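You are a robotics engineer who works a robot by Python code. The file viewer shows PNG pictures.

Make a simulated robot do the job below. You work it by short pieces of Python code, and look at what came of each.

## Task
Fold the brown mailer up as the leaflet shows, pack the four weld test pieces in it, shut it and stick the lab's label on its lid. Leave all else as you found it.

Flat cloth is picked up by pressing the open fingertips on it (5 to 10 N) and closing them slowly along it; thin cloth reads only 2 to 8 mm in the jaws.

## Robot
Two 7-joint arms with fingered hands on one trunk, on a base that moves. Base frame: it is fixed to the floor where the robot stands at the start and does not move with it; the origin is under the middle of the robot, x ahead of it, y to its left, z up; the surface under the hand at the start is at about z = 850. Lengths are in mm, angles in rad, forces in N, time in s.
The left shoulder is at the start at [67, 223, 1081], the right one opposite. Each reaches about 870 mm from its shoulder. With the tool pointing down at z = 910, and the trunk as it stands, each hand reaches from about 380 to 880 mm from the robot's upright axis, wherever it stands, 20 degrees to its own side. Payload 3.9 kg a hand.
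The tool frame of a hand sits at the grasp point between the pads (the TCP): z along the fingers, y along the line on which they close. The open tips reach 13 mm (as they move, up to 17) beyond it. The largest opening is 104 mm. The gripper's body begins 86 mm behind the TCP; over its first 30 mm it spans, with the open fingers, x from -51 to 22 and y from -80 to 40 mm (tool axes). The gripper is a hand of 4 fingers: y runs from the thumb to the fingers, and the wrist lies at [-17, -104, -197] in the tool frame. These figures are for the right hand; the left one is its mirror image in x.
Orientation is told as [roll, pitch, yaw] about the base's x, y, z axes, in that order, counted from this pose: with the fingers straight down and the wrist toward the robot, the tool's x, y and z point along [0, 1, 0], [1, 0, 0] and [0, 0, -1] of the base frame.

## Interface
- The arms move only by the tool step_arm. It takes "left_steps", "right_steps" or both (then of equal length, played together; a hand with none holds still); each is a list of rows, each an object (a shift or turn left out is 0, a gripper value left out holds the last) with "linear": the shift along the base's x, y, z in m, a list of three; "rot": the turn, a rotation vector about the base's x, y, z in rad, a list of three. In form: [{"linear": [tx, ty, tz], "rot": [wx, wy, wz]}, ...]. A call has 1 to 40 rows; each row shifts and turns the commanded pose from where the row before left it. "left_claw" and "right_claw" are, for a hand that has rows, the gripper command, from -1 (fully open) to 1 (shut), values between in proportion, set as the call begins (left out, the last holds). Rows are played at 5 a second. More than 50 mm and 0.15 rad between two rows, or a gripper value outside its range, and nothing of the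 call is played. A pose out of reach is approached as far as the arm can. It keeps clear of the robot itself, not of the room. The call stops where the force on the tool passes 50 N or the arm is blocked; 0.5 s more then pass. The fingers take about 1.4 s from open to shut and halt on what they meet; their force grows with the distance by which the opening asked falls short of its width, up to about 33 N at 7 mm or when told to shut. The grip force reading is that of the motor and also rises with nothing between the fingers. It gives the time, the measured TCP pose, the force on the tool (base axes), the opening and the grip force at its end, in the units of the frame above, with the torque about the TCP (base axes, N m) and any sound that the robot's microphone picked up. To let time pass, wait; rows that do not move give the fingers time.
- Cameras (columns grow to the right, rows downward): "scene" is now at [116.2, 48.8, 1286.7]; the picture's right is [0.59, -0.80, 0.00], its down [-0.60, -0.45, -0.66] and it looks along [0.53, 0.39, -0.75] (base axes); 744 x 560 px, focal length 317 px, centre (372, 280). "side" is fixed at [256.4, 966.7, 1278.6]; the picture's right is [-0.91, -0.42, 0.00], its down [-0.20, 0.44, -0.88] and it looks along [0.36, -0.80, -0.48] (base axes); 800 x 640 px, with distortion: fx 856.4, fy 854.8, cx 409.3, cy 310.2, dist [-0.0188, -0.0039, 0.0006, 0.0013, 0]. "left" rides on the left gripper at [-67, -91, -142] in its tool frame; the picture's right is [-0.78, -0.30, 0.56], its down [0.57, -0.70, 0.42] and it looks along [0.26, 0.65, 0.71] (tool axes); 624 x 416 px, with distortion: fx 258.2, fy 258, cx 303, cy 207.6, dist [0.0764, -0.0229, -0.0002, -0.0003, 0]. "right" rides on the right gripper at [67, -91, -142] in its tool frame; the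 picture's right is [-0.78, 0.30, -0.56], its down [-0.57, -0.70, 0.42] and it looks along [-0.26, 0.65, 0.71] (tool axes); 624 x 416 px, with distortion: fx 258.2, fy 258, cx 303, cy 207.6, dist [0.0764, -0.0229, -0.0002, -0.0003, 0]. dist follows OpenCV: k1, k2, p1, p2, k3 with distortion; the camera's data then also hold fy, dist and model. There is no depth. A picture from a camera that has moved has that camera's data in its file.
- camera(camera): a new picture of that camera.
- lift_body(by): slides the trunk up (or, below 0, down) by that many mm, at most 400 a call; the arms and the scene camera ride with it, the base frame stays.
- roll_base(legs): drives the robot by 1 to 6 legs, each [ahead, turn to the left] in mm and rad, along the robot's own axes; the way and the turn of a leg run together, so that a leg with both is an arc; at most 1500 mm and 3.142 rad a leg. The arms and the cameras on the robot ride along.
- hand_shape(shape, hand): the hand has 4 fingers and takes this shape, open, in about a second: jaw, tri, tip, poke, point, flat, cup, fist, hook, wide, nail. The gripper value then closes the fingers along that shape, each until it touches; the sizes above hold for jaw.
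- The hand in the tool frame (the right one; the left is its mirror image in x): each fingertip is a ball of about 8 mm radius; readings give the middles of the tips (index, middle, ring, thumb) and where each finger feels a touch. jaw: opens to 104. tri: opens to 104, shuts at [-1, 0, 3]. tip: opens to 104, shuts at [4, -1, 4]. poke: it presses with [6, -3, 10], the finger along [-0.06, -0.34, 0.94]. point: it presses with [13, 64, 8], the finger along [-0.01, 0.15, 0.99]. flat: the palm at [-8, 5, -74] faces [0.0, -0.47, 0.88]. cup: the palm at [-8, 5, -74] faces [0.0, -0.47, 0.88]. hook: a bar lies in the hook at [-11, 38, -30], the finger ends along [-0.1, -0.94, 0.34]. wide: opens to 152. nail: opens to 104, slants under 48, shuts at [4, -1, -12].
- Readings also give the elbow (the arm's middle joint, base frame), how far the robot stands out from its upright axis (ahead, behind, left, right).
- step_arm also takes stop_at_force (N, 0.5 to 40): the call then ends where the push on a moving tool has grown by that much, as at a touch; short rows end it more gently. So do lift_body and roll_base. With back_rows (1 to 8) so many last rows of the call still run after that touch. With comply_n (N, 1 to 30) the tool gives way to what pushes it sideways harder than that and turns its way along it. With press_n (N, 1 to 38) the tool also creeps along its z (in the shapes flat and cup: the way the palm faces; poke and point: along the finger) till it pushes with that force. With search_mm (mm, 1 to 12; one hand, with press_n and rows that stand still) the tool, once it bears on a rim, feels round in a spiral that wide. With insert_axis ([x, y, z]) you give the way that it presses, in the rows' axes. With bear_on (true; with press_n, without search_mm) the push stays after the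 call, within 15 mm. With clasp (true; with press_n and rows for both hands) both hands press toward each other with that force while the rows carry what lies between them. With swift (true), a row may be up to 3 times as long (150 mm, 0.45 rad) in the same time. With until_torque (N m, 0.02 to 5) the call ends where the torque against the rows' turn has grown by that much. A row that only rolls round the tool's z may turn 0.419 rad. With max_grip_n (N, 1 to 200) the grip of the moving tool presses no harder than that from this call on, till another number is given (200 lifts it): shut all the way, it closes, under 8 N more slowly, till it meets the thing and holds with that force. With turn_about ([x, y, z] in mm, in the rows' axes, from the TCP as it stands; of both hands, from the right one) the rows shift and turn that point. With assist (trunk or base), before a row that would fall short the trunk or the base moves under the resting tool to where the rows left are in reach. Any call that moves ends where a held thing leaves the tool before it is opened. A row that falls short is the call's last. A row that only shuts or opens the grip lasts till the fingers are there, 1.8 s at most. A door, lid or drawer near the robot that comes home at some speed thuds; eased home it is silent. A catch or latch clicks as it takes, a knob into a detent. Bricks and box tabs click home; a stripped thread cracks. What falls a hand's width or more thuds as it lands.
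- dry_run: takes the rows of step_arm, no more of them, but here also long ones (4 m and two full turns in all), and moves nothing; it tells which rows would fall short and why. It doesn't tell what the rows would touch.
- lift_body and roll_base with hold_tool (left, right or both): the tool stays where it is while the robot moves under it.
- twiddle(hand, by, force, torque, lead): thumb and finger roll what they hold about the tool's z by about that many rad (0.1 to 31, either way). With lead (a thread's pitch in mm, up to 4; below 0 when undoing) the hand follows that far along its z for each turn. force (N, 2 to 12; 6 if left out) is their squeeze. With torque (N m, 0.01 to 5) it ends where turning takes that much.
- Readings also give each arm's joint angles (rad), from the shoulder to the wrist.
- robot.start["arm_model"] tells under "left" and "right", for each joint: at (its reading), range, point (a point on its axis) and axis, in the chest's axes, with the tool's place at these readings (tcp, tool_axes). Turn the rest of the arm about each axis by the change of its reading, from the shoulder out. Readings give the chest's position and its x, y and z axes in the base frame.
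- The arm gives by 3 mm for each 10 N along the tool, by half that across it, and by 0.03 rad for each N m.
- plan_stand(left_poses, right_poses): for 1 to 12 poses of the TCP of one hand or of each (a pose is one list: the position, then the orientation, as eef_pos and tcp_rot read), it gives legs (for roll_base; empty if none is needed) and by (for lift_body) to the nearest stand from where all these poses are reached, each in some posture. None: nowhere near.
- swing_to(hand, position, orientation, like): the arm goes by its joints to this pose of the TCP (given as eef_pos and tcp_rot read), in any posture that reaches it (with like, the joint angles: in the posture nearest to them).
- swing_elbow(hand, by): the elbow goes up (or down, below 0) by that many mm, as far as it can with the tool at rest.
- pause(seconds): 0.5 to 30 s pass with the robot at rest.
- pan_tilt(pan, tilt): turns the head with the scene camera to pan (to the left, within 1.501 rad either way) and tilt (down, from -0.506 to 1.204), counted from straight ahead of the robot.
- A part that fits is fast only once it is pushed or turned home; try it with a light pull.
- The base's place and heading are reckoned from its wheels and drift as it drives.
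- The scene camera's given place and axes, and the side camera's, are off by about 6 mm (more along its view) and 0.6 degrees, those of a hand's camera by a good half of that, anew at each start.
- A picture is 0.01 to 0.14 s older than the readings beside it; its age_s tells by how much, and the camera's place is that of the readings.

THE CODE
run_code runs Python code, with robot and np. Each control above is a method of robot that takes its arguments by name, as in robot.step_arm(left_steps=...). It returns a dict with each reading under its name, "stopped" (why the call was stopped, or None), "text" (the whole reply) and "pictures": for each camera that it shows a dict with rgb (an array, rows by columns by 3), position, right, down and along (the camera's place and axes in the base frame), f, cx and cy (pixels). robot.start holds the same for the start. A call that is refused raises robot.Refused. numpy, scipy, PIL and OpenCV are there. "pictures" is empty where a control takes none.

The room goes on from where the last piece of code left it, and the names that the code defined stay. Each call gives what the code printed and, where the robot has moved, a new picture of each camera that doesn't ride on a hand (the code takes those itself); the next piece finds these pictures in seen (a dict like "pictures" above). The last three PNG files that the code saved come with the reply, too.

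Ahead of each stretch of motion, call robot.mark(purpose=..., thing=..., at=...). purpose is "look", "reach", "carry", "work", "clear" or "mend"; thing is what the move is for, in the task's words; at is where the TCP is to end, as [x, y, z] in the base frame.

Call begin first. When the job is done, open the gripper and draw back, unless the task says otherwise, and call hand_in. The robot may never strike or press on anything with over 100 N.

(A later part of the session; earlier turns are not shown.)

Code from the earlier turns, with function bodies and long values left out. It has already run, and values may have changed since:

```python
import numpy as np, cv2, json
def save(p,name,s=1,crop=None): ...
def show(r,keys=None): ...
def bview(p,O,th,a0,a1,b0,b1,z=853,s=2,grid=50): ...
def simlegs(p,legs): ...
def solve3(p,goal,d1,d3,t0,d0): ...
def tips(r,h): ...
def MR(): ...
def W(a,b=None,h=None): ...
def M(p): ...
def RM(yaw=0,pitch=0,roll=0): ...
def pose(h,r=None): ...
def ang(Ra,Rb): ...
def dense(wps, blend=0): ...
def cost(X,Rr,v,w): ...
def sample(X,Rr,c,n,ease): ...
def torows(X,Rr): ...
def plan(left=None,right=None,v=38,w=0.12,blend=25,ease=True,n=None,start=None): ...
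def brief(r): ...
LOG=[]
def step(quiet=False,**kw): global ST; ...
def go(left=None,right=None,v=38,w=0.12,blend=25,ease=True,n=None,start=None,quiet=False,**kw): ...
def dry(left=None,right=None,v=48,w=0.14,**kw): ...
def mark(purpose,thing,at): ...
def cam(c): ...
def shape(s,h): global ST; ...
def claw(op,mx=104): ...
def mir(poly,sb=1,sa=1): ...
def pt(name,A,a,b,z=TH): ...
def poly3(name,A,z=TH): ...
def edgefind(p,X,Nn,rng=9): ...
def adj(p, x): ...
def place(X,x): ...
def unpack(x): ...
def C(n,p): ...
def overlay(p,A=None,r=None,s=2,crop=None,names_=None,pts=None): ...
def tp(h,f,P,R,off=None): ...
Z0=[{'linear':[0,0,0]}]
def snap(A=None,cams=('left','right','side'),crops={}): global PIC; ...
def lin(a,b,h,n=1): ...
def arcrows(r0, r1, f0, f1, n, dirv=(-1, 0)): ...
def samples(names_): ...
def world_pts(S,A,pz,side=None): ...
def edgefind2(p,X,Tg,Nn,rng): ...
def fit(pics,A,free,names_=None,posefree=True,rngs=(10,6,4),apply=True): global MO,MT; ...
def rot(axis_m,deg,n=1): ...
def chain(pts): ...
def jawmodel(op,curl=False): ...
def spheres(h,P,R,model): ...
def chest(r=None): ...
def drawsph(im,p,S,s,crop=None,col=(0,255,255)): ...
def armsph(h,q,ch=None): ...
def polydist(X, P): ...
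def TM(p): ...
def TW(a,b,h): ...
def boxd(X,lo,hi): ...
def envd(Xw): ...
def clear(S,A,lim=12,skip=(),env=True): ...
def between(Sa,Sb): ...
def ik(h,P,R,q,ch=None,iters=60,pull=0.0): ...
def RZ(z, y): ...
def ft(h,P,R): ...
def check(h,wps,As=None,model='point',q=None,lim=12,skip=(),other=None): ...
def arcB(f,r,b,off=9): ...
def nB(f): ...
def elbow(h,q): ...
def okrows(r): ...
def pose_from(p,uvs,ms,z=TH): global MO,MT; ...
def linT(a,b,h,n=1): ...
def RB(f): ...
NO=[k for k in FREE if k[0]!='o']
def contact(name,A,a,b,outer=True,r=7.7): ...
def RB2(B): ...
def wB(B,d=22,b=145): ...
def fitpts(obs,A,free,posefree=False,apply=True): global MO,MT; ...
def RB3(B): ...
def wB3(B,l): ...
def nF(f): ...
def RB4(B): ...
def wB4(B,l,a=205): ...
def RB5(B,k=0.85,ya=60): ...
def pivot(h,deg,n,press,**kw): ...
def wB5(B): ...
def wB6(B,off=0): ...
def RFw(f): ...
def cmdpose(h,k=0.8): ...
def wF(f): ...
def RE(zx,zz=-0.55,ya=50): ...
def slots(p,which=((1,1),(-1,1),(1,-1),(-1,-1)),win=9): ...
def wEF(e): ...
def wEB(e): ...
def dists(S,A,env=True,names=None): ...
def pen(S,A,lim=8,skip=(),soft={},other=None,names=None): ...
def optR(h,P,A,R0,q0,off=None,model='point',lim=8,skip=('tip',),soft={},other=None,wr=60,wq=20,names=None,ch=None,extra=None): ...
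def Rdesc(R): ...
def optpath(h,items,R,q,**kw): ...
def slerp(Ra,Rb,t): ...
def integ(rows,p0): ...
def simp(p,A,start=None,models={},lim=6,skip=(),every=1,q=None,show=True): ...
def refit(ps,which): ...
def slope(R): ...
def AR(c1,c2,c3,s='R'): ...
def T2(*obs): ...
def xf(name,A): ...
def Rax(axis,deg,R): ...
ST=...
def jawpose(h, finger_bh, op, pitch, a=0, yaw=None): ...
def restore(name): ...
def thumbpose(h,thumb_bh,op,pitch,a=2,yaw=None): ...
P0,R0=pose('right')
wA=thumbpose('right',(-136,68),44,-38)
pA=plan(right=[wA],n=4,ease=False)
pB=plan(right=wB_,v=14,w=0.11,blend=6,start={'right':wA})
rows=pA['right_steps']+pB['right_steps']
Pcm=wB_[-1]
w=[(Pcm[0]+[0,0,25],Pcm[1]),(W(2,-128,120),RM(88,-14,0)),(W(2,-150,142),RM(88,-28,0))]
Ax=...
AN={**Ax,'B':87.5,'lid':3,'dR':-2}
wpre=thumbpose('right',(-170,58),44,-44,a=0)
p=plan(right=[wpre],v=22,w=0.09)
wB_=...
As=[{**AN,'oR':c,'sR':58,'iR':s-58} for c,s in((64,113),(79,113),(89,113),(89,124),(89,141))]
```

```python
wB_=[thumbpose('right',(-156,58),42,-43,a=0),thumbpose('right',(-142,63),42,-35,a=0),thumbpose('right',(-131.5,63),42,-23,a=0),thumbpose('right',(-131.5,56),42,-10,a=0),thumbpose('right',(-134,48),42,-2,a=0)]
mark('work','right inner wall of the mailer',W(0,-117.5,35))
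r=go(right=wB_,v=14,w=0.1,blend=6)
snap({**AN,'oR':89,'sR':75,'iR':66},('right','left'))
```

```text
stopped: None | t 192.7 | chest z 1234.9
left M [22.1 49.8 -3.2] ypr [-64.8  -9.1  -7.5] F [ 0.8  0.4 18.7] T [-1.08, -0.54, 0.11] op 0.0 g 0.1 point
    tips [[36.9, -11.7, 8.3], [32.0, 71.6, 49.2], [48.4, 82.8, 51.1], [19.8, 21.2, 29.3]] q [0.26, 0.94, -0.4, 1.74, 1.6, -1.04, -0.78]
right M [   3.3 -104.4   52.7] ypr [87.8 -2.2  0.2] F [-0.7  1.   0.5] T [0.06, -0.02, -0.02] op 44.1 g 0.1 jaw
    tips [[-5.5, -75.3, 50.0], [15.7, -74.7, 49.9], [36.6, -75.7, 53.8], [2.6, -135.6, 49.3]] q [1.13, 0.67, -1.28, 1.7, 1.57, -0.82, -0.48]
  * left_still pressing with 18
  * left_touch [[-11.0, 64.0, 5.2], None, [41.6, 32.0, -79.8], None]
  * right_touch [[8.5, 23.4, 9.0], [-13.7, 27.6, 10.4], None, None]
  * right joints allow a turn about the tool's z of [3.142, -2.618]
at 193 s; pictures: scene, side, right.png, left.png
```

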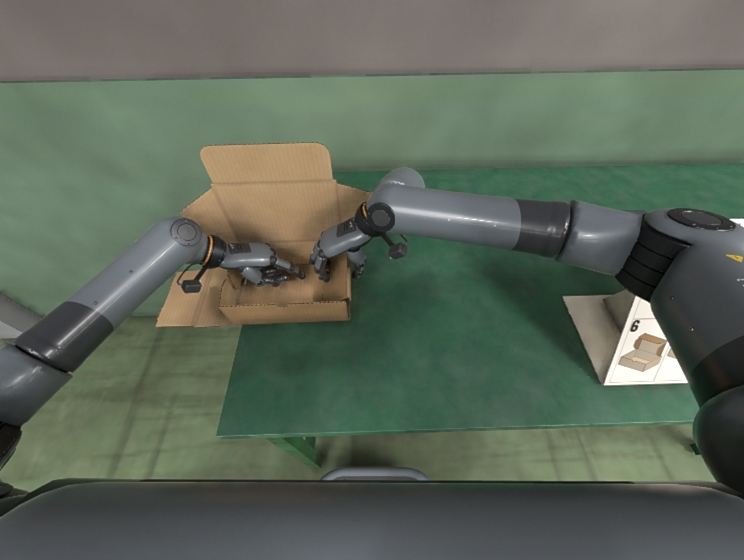

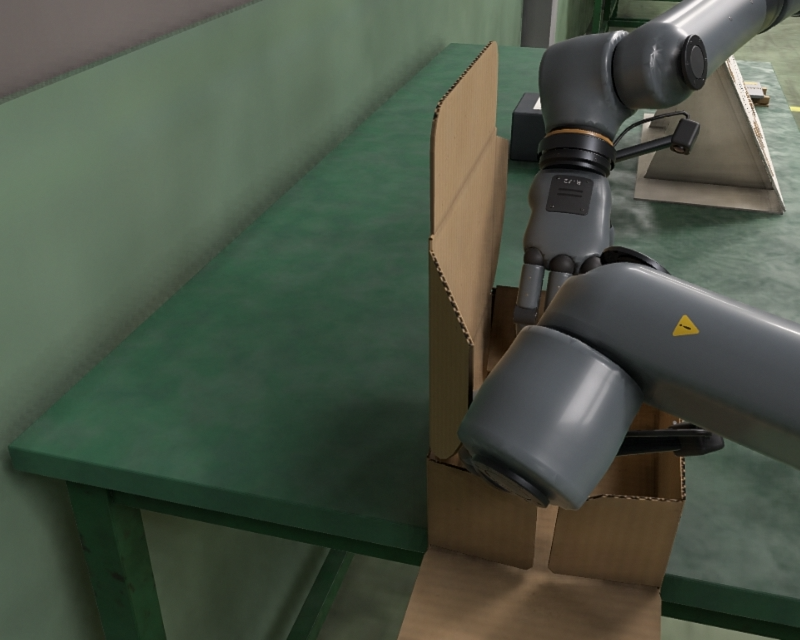

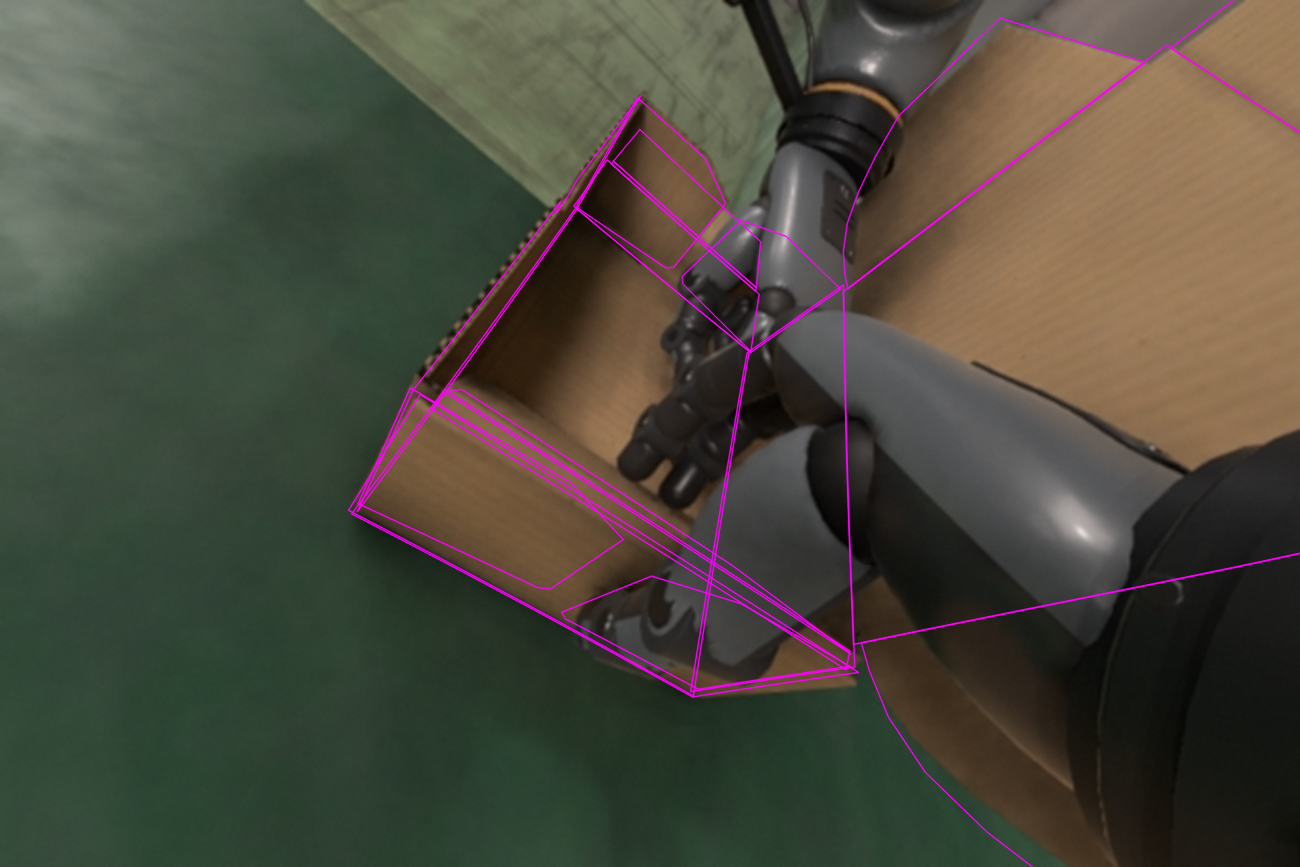

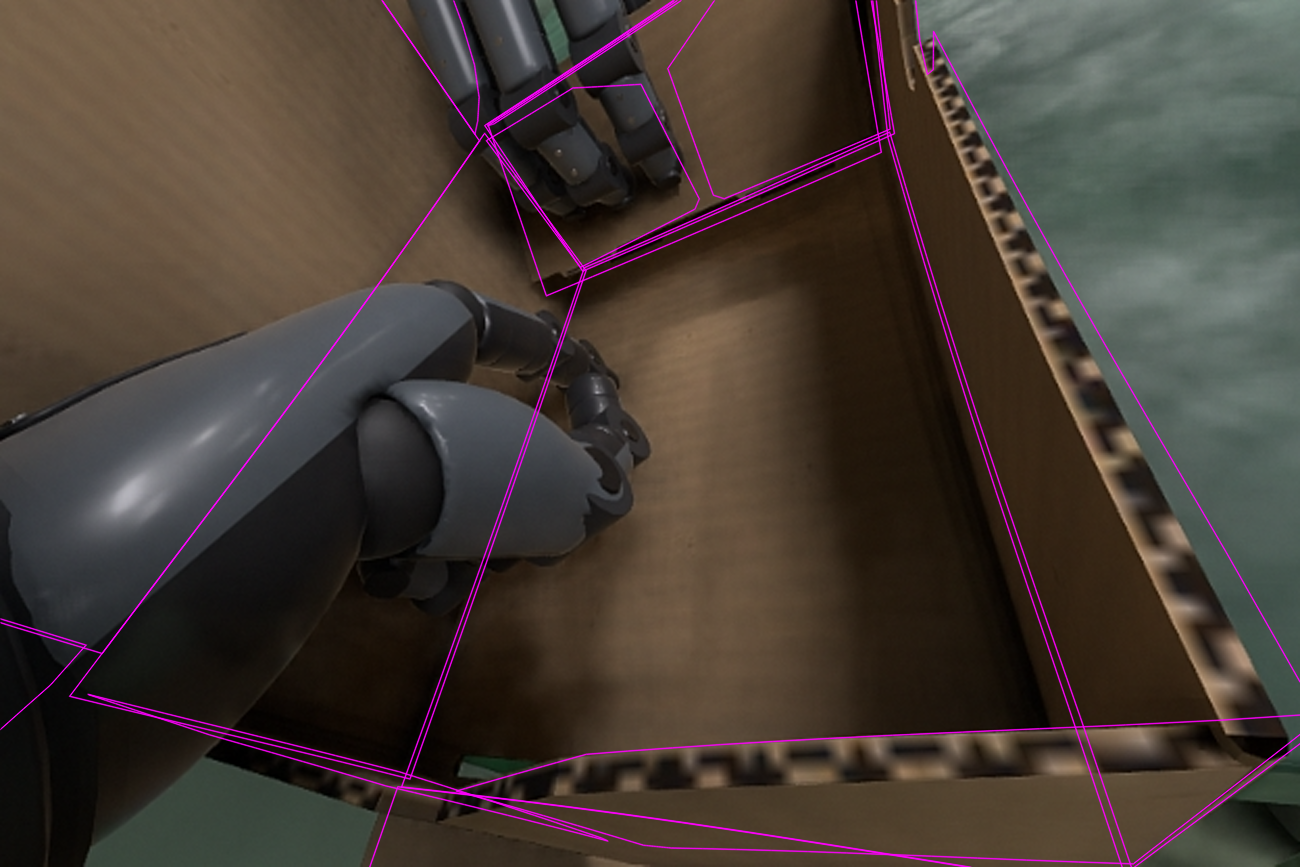

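```python
tg=(W(1,-117.5,35),RM(89,0,0))
p=plan(right=[tg],n=2,ease=False)
r=step(right_steps=p['right_steps']+Z0*4,right_claw=1,max_grip_n=20)
print(r['text'][-700:])
snap({**AN,'oR':90,'sR':90,'iR':90},('right','left'))
```

```text
stopped: None | t 194.4 | chest z 1234.9
left M [22.2 49.3 -3.6] ypr [-64.8  -9.1  -7.5] F [ 1.5 -2.  18.5] T [-1.05, -0.59, 0.11] op 96.1 g 0.1 point
    tips [[36.4, -11.2, 9.1], [32.1, 71.0, 48.8], [48.5, 82.3, 50.7], [19.9, 20.7, 28.9]] q [0.26, 0.94, -0.4, 1.74, 1.6, -1.03, -0.78]
right M [   0.5 -117.7   34.4] ypr [89.1  0.2 -0.2] F [-0.1  1.   0.7] T [0.0, -0.01, 0.06] op 30.4 g 0.0 jaw
    tips [[-9.0, -88.9, 30.4], [11.7, -88.3, 31.3], [33.0, -91.1, 34.3], [0.2, -132.7, 31.8]] q [1.12, 0.67, -1.31, 1.69, 1.56, -0.83, -0.51]
  * left_mean force [0.76, -0.61, 17.91]
  * left_still pressing with 18
  * left_touch [[-10.1, 65.8, 5.2], None, [41.5, 31.8, -79.5], None]
  * right_mean force [-0.24, 0.9, 0.82]
  * right_touch [None, None, [-31.8, 20.3, 1.8], None]
  * right joints allow a turn about the tool's z of [2.443, -2.618]
 0.82]
right_torque: [0.0, -0.01, 0.06]
right_opening: 30.4
right_grip_force: 0.0
right_shape: jaw
right_fingertips: [[9.9, 28.6, 3.9], [-10.8, 29.6, 3.1], [-32.1, 27.1, 0.1], [0.0, -15.0, 2.7]]
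right_touch: [-, -, [-31.8, 20.3, 1.8], -]
right_joint angles: [1.119, 0.67, -1.307, 1.688, 1.559, -0.834, -0.508]
right_elbow: [272.3, -87.7, 1157.9]
right joints allow a turn about the tool's z of: [2.443, -2.618]
trunk travel left (down, up): [-688.0, 252.0]
robot x, y, heading: [-112.3, 188.1, 0.13]
stands out: [588.0, 244.0, 523.0, 392.0]
chest position: [-115.0, 189.8, 1234.9]
chest axes: [[0.9908, 0.135, 0.0019], [-0.135, 0.9909, 0.0005], [-0.0018, -0.0008, 1.0]]
head pan, tilt: [0.002, 0.948]
at 195 s; pictures: scene, side, right.png, left.png
```

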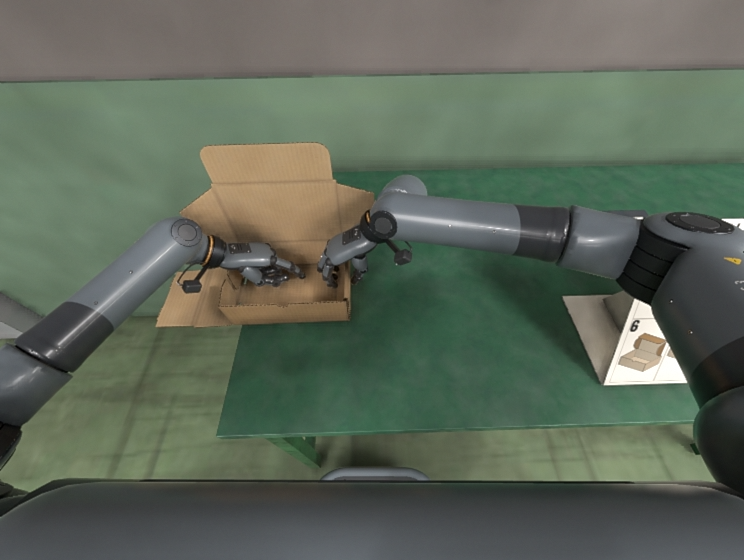

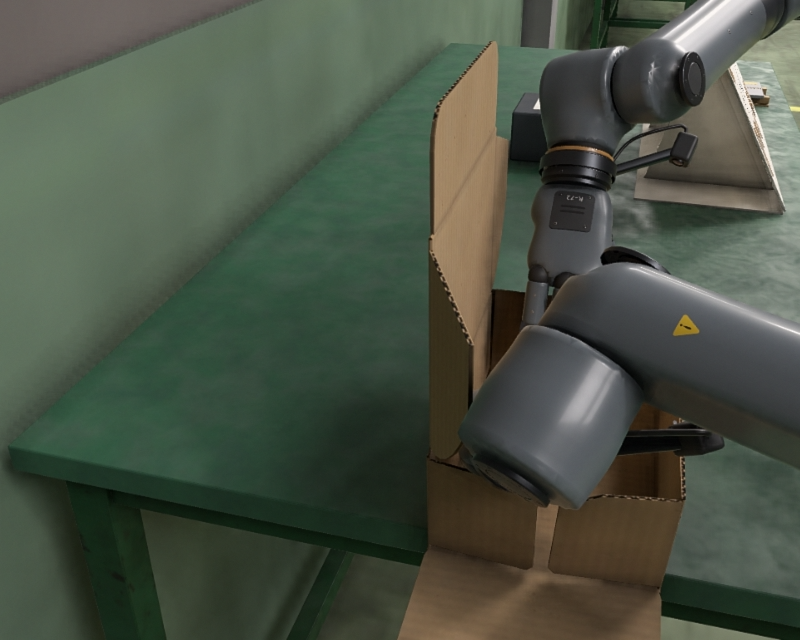

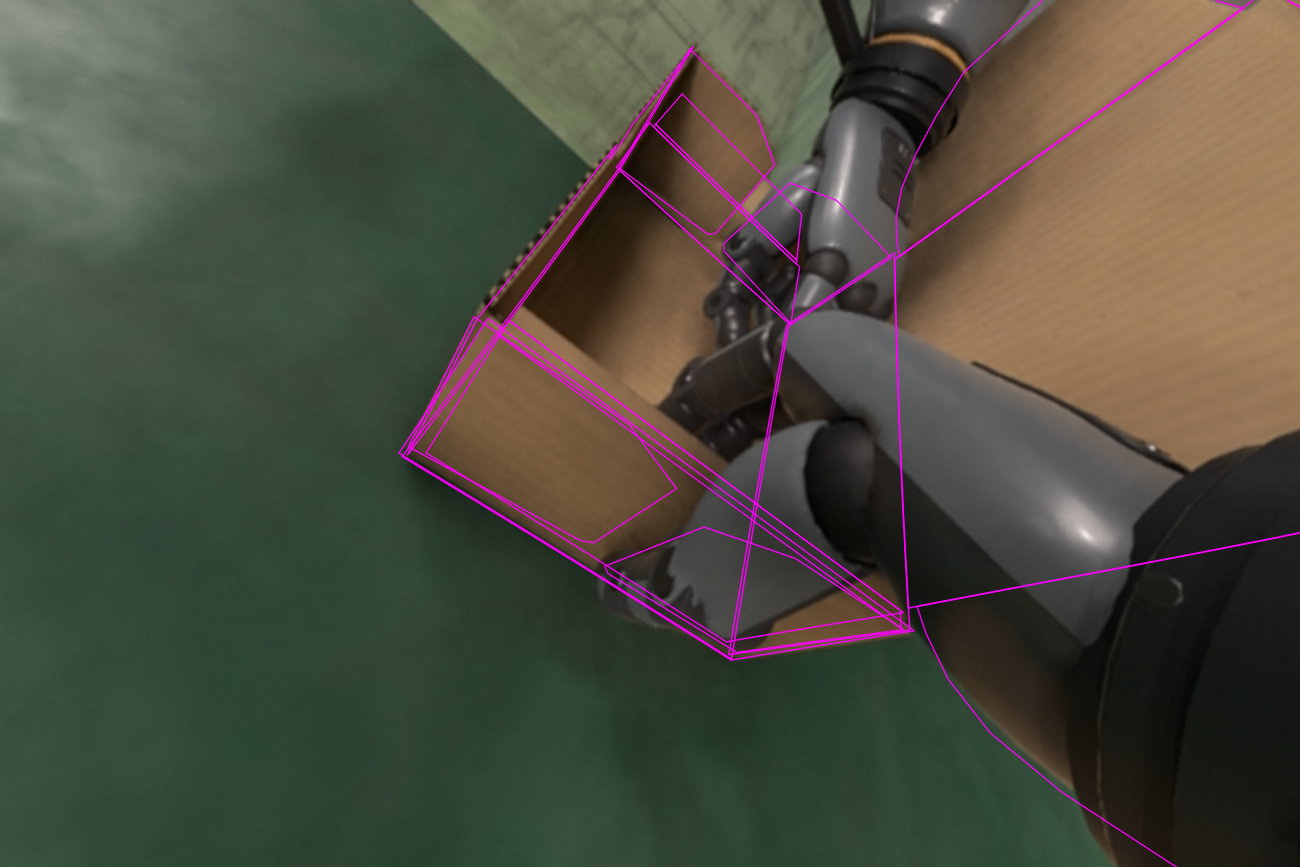

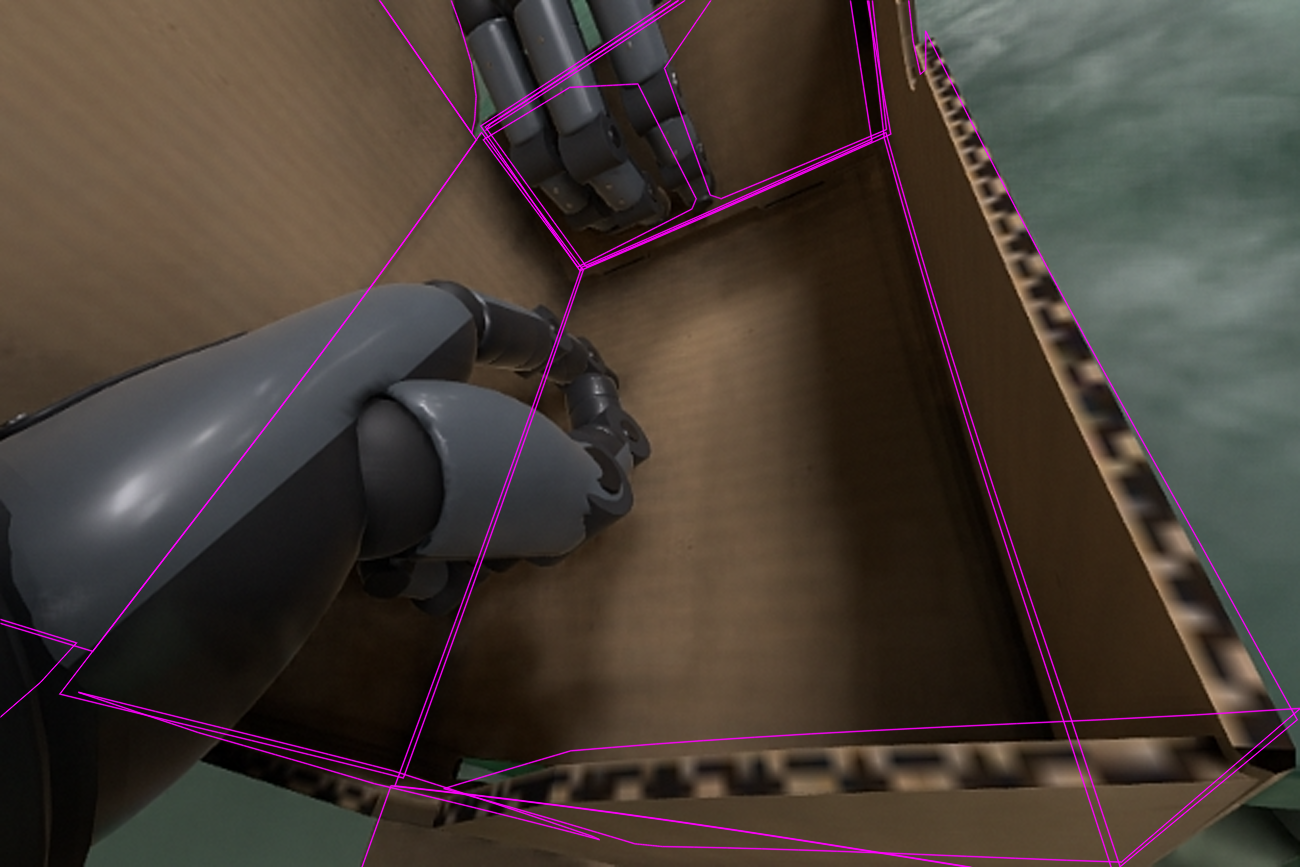

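```python
save(cam('left'),'l0.png',4,(200,0,480,170))
r=step(right_steps=Z0*3,right_claw=1)
print(r['right_fingertips'])
save(cam('left'),'l1.png',4,(200,0,480,170))
```

```text
stopped: None | t 195.9 | chest z 1236.3
left M [22.  47.9 -1.1] ypr [-64.6  -9.   -7.4] F [ 0.5  1.1 17.9] T [-1.1, -0.57, 0.15] op 96.1 g 0.1 point
    tips [[35.6, -12.1, 9.7], [31.8, 69.6, 51.4], [48.1, 80.3, 54.6], [19.8, 19.2, 31.3]] q [0.25, 0.94, -0.4, 1.74, 1.6, -1.03, -0.78]
right M [   0.3 -122.7   32.3] ypr [88.8  0.7 -0.1] F [-2.  -7.6 -0.3] T [-0.01, -0.01, -0.01] op 18.3 g 20.5 jaw
    tips [[-7.0, -102.9, 29.4], [11.7, -102.1, 30.2], [32.1, -104.0, 33.7], [-0.0, -124.7, 33.0]] q [1.12, 0.68, -1.31, 1.69, 1.56, -0.84, -0.51]
  * left_mean force [-0.24, 1.7, 18.92]
  * left_still pressing with 18
  * left_touch [[-9.8, 62.7, 6.0], None, [42.0, 32.0, -80.3], None]
  * right_mean force [0.16, -4.78, 0.19]
  * right_touch [[7.6, 13.6, 2.9], None, [-31.7, 13.9, 0.2], [0.3, 4.5, -0.3]]
  * right joints allow a turn about the tool's z of [2.443, -2.618]
[[7.7, 19.7, 2.7], [-11.0, 20.9, 1.9], [-31.4, 19.4, -1.5], [0.3, -2.0, -0.6]]
at 196 s; pictures: scene, side, l0.png, l1.png
```

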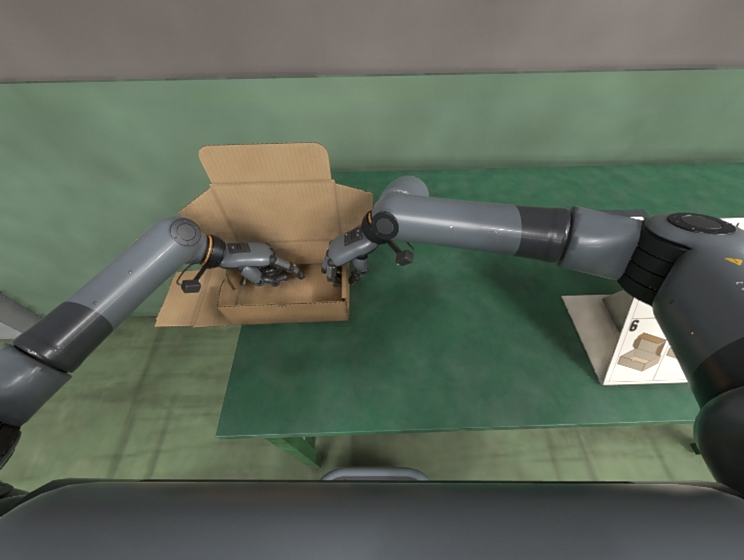

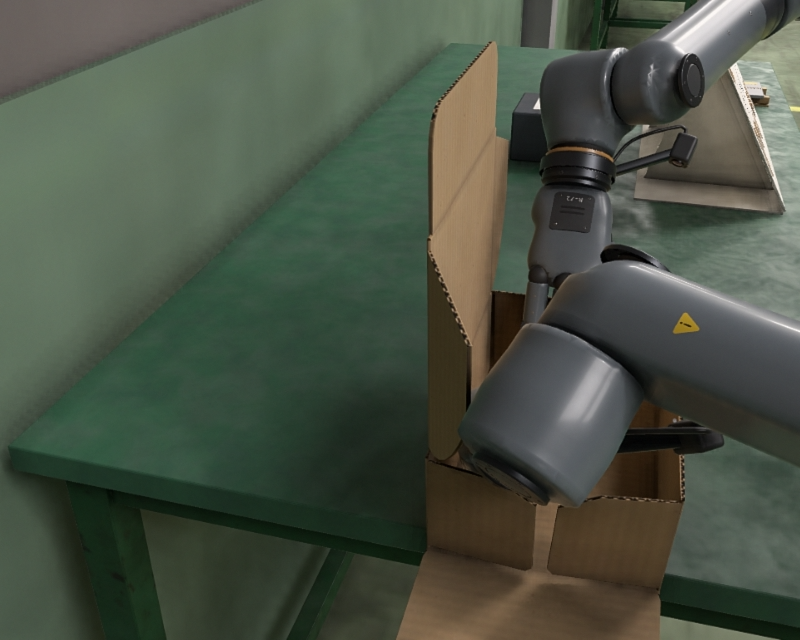

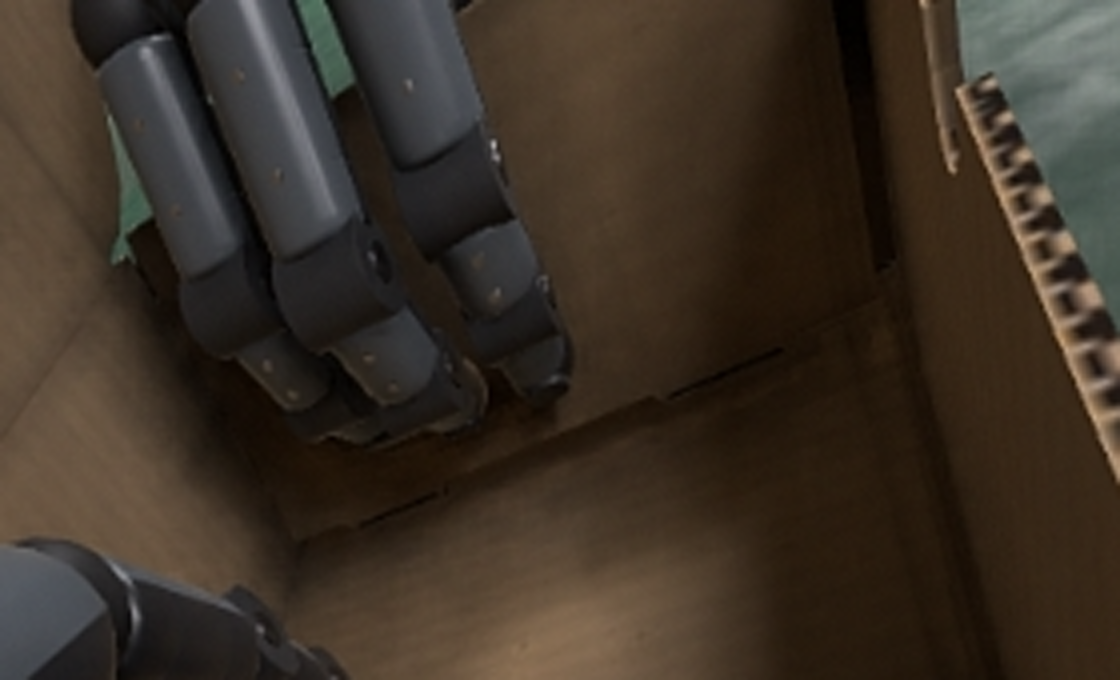

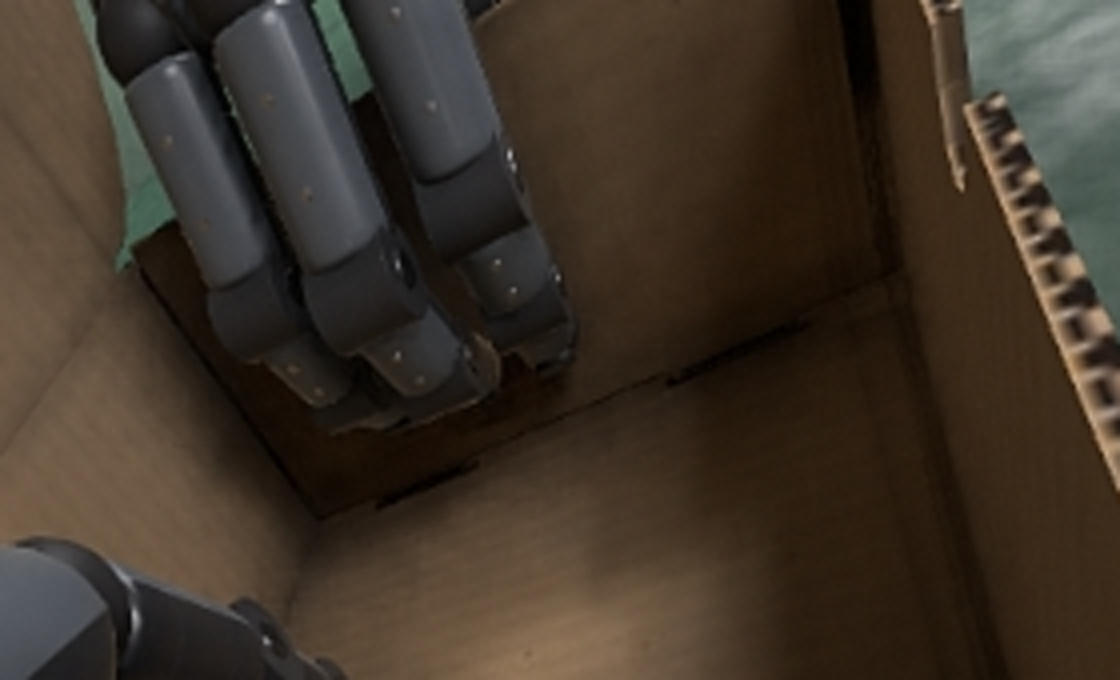

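```python
for L in LOG[-3:]:
    print([l for l in L['text'].splitlines() if not l.startswith(('left_','right_','chest','head','robot','stands','trunk'))])
print(set(k for L in LOG for k in L))
```

```text
['clock: 192.7', "right joints allow a turn about the tool's z of: [3.142, -2.618]"]
['clock: 194.4', "right joints allow a turn about the tool's z of: [2.443, -2.618]"]
['clock: 195.9', "right joints allow a turn about the tool's z of: [2.443, -2.618]"]
{'right_tcp_rot', 'right_touch', 'left_fingertips', 'right_joint angles', 'left_tcp_rot', 'right_mean force', 'text', 'left_grip_force', 'right_torque', 'left_joint angles', "right joints allow a turn about the tool's z of", 'trunk travel left (down, up)', 'right_grip_force', 'robot x, y, heading', 'stopped in row 6 (right hand)', 'right_eef_pos', 'stands out', 'left_elbow', 'right_ft_force', 'right_fingertips', 'chest axes', 'stopped in row 4 (right hand)', 'left_still pressing with', 'left_opening', 'chest position', 'left_shape', 'right hand out of reach, approached as far as the arm can', 'right_opening', 'clock', 'right_still pressing with', 'left_mean force', 'left_eef_pos', 'right_elbow', 'right_shape', "left joints allow a turn about the tool's z of", 'stopped', 'left_touch', 'left_torque', 'head pan, tilt', 'left_ft_force'}
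at 196 s; pictures: none, as the robot has not moved
```

```python
snap(None,('right','left','scene','side'))
Ah={**AN,'oR':90,'sR':90,'iR':90}
Ax=fit([PIC['right'],PIC['scene'],PIC['side']],Ah,['F','B','lid','dL','dR'],posefree=True,names_=[k for k in NO if k not in('iR','eFR','eBR')])
save(PIC['right'],'r.png',7,(170,110,350,250));save(overlay(PIC['left'],Ax,None,s=7,crop=(260,10,440,150),names_=['iR','base']),'l.png')
a=np.hstack([cv2.resize(PIC['scene']['rgb'][270:330,320:370],None,fx=12,fy=12,interpolation=cv2.INTER_CUBIC),cv2.resize(PIC['side']['rgb'][275:335,480:530],None,fx=12,fy=12,interpolation=cv2.INTER_CUBIC)]);save(a,'s.png')
```

```text
shift [-1.1  2.2] turn -0.32 {'F': np.float64(87.9), 'B': np.float64(83.6), 'lid': np.float64(7.5), 'dL': np.float64(33.0), 'dR': np.float64(2.7)} [(20, 0.36), (131, 0.32), (75, 0.4)]
at 196 s; pictures: r.png, l.png, s.png
```

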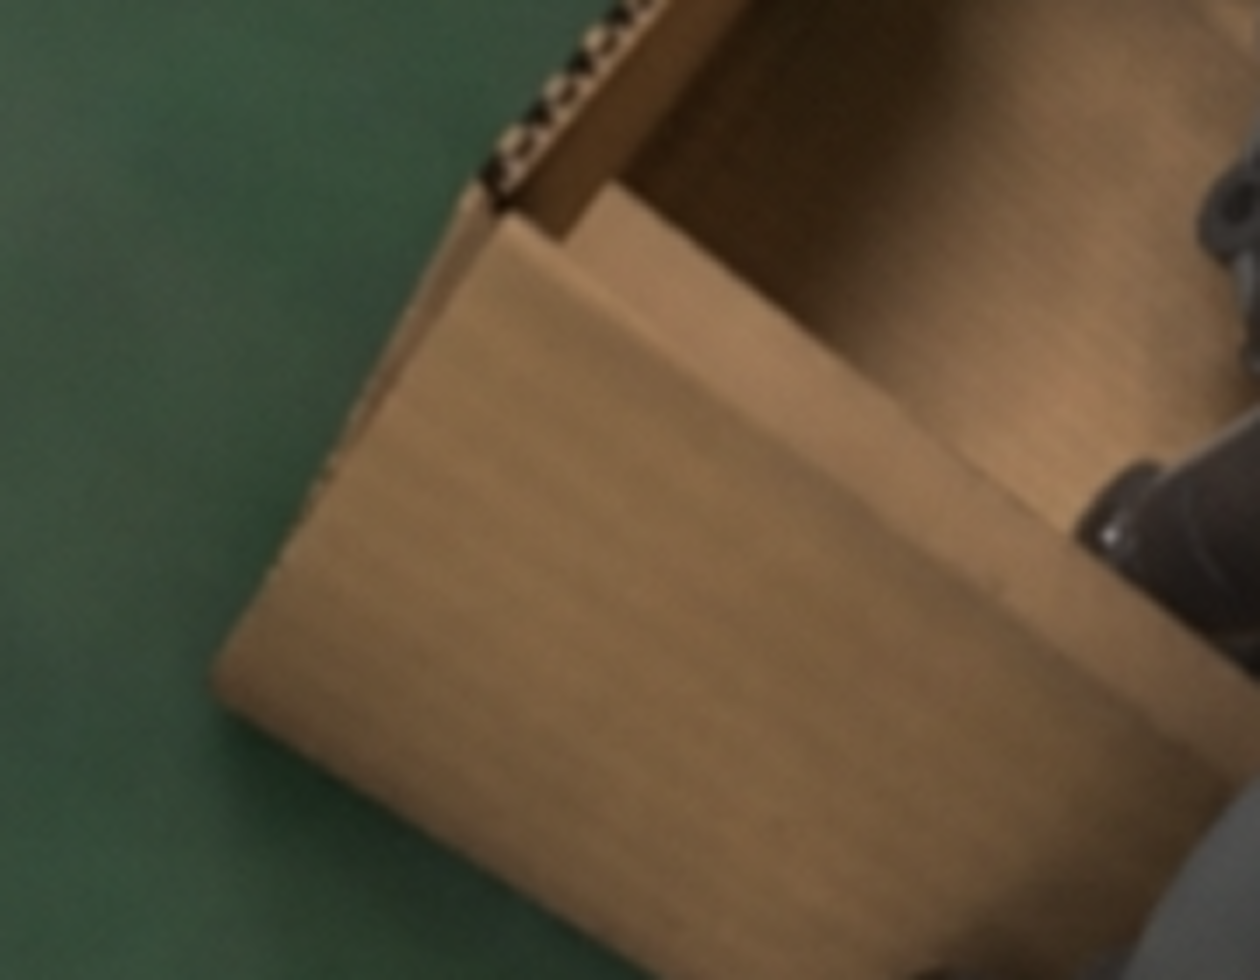

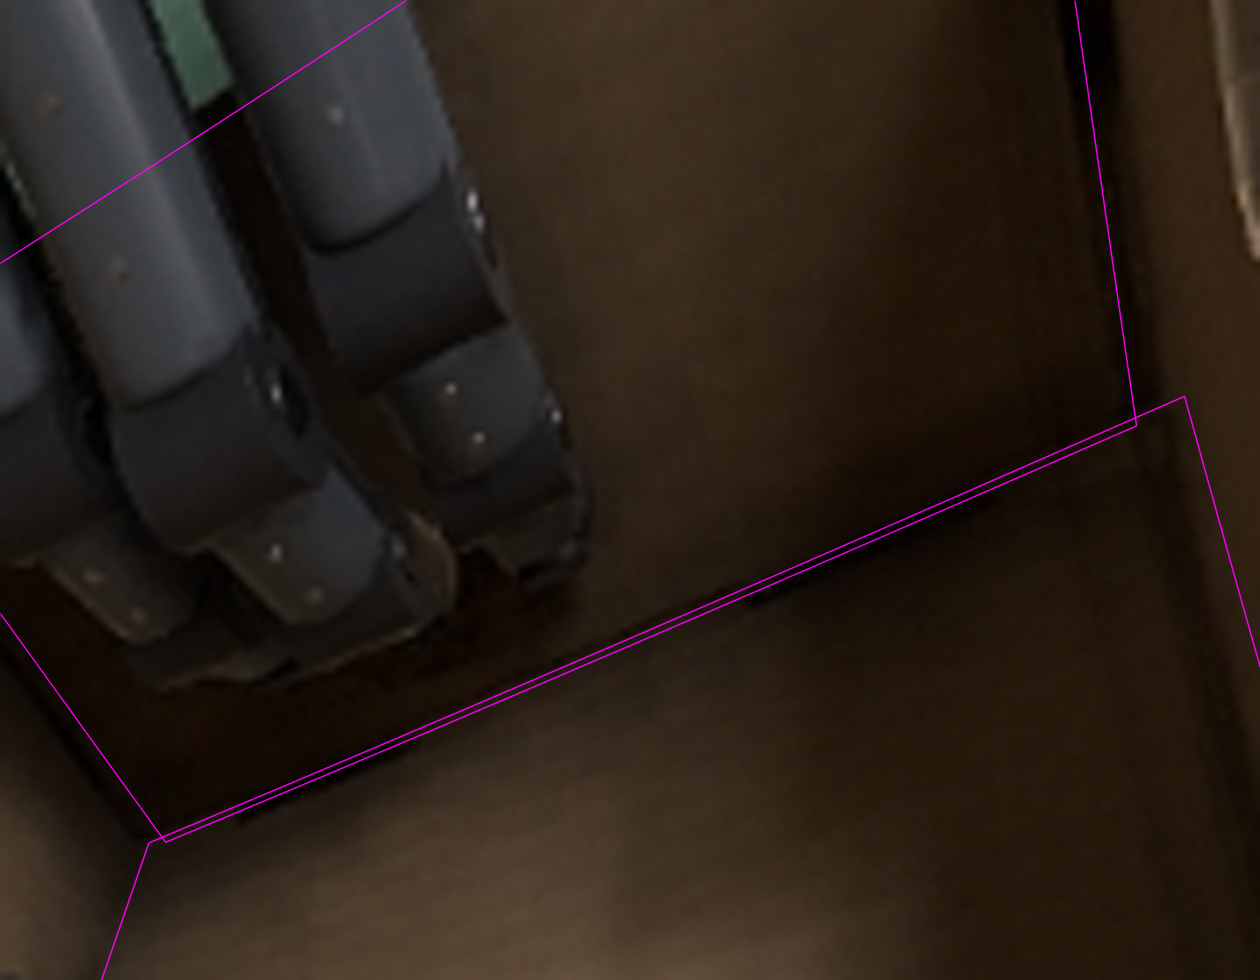

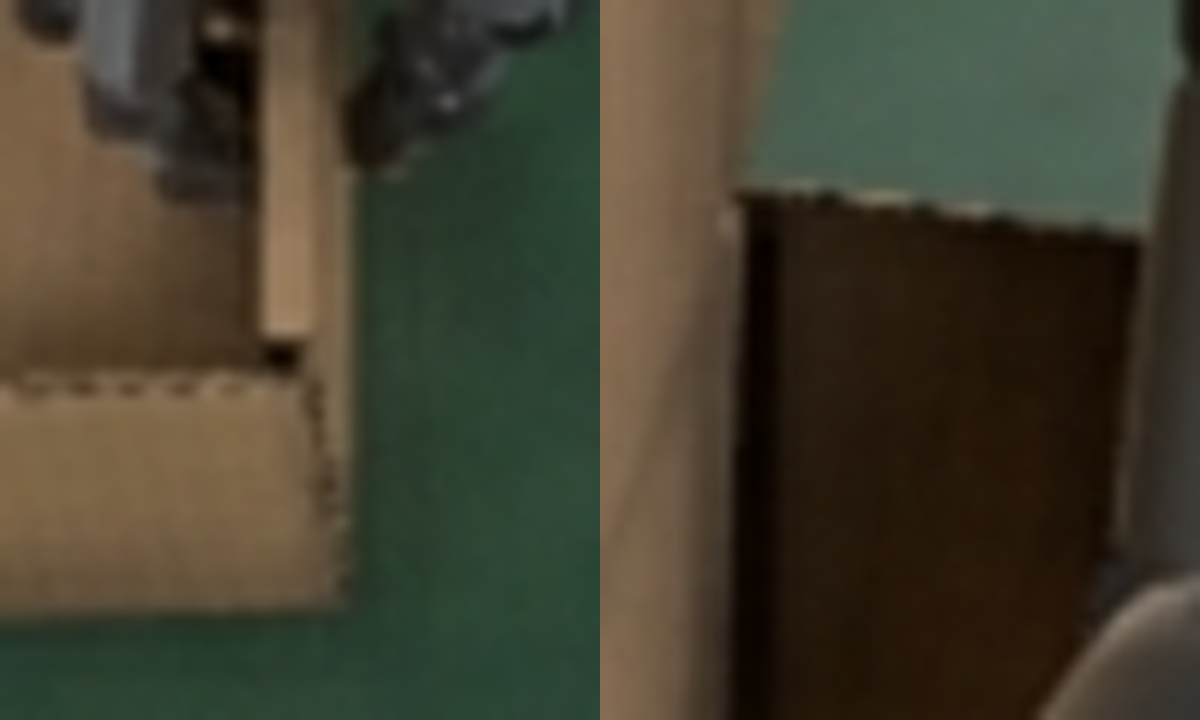

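```python
_step0=step
def cam(c):
    r=robot.camera(camera=c)
    if any(w in r['text'].lower() for w in('click','sound','heard','thud','crack')): print('CAMTEXT',r['text'][:300])
    return r['pictures'][c]
AN={**Ax,'B':87.5,'lid':3.5}
r=step(right_steps=Z0*3,right_claw=1,max_grip_n=33)
print(r['right_fingertips']);print([l for l in r['text'].splitlines() if not l.startswith(('left_','right_','chest','head ','robot','stands','trunk'))])
save(cam('left'),'l1.png',4,(200,0,480,170))
```

```text
stopped: None | t 196.9 | chest z 1236.3
left M [23.  45.5 -2.2] ypr [-64.2  -8.9  -7.3] F [ 1.   2.5 17.6] T [-0.99, -0.49, 0.1] op 96.1 g 0.0 point
    tips [[37.5, -14.8, 9.4], [32.6, 67.2, 50.3], [48.7, 79.2, 51.6], [21.0, 16.8, 30.2]] q [0.26, 0.94, -0.4, 1.74, 1.6, -1.04, -0.78]
right M [   1.9 -124.4   32.5] ypr [89.2  0.7 -0.1] F [-1.4 -8.5 -0.1] T [0.04, 0.04, 0.02] op 15.0 g 32.9 jaw
    tips [[-6.4, -106.3, 29.8], [13.0, -105.2, 30.0], [32.8, -105.1, 32.5], [1.5, -126.4, 33.2]] q [1.12, 0.68, -1.31, 1.69, 1.56, -0.84, -0.51]
  * left_mean force [0.69, 1.94, 17.42]
  * left_still pressing with 18
  * left_touch [[-10.0, 64.1, 6.2], None, None, None]
  * right_mean force [-0.35, -8.1, -0.1]
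  * right_touch [[7.5, 13.2, 2.5], [-10.8, 13.4, 1.4], [-30.4, 14.1, -0.4], [0.0, 4.2, 0.1]]
  * right joints allow a turn about the tool's z of [2.443, -2.618]
[[8.5, 18.0, 2.5], [-10.9, 19.4, 2.3], [-30.7, 19.7, -0.1], [0.3, -2.0, -0.6]]
['clock: 196.9', "right joints allow a turn about the tool's z of: [2.443, -2.618]"]
at 197 s; pictures: scene, side, l1.png
```

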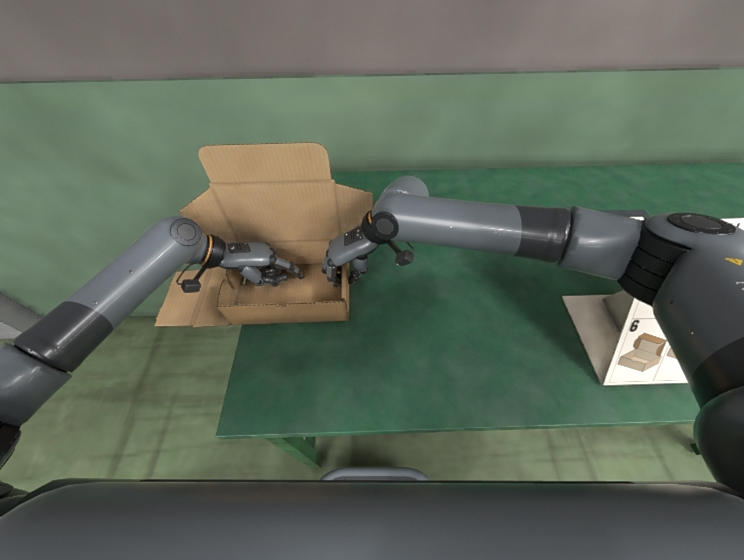

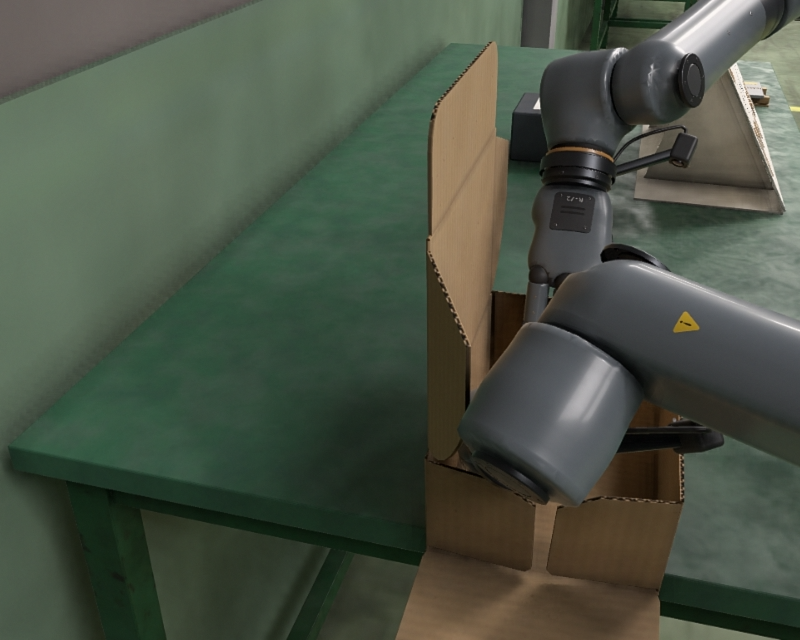

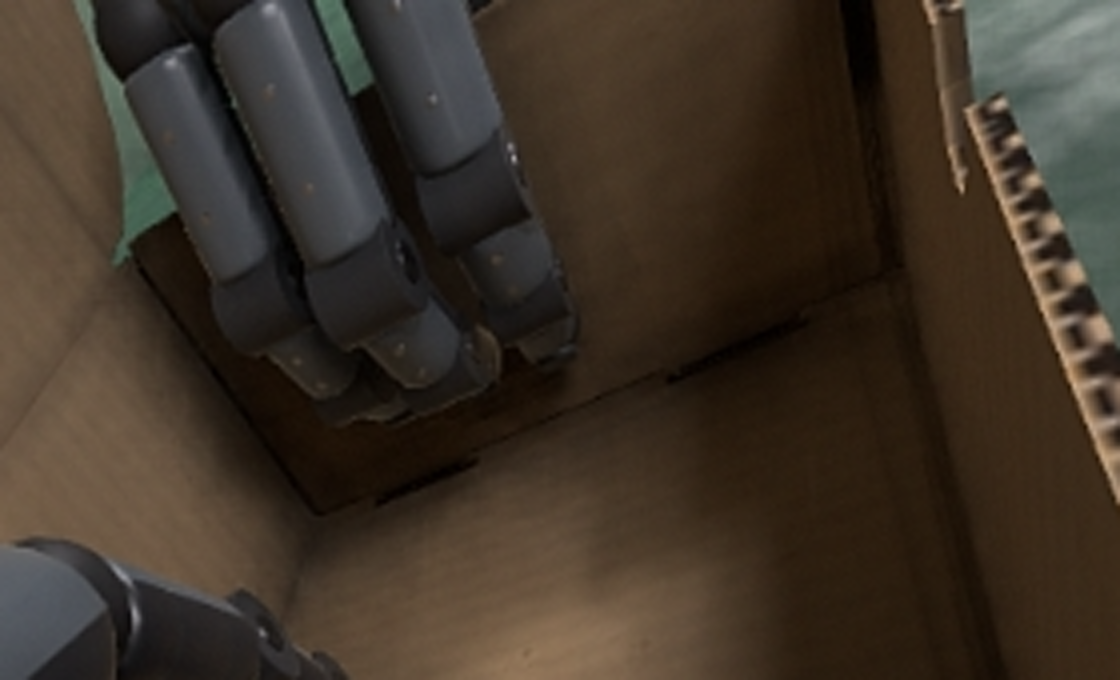

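```python
mark('clear','right side wall of the mailer',pose('right')[0])
r=step(right_steps=Z0*1,right_claw=claw(44))
print([l for l in r['text'].splitlines() if not l.startswith(('left_','right_','chest','head ','robot','stands','trunk'))])
save(cam('left'),'l1.png',4,(200,0,480,170));save(cam('right'),'r.png',4,(150,100,460,330))
```

```text
stopped: None | t 199.9 | chest z 1235.2
left M [22.  47.9 -4.4] ypr [-64.3  -9.   -7.4] F [-0.9  2.8 18.6] T [-1.09, -0.56, 0.06] op 0.0 g 0.0 point
    tips [[37.6, -14.0, 7.1], [31.7, 69.7, 48.1], [47.7, 81.7, 49.4], [19.9, 19.2, 28.0]] q [0.26, 0.94, -0.4, 1.74, 1.6, -1.04, -0.78]
right M [   2.2 -125.5   32.3] ypr [89.2  0.7 -0.2] F [ 0.6  1.6 -0.3] T [-0.02, -0.02, -0.03] op 48.8 g 0.1 jaw
    tips [[-7.4, -92.3, 28.1], [14.4, -90.9, 28.2], [35.8, -91.1, 32.4], [1.9, -154.9, 29.7]] q [1.11, 0.68, -1.31, 1.69, 1.56, -0.83, -0.51]
  * left_mean force [-0.4, 3.03, 17.51]
  * left_still pressing with 18
  * left_touch [[-11.2, 65.0, 4.8], None, None, None]
  * right_mean force [-0.48, 0.56, 0.18]
  * right_touch [[9.8, 25.4, 5.5], None, None, None]
  * right joints allow a turn about the tool's z of [2.443, -2.618]
['clock: 199.9', "right joints allow a turn about the tool's z of: [2.443, -2.618]"]
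at 200 s; pictures: scene, side, l1.png, r.png
```

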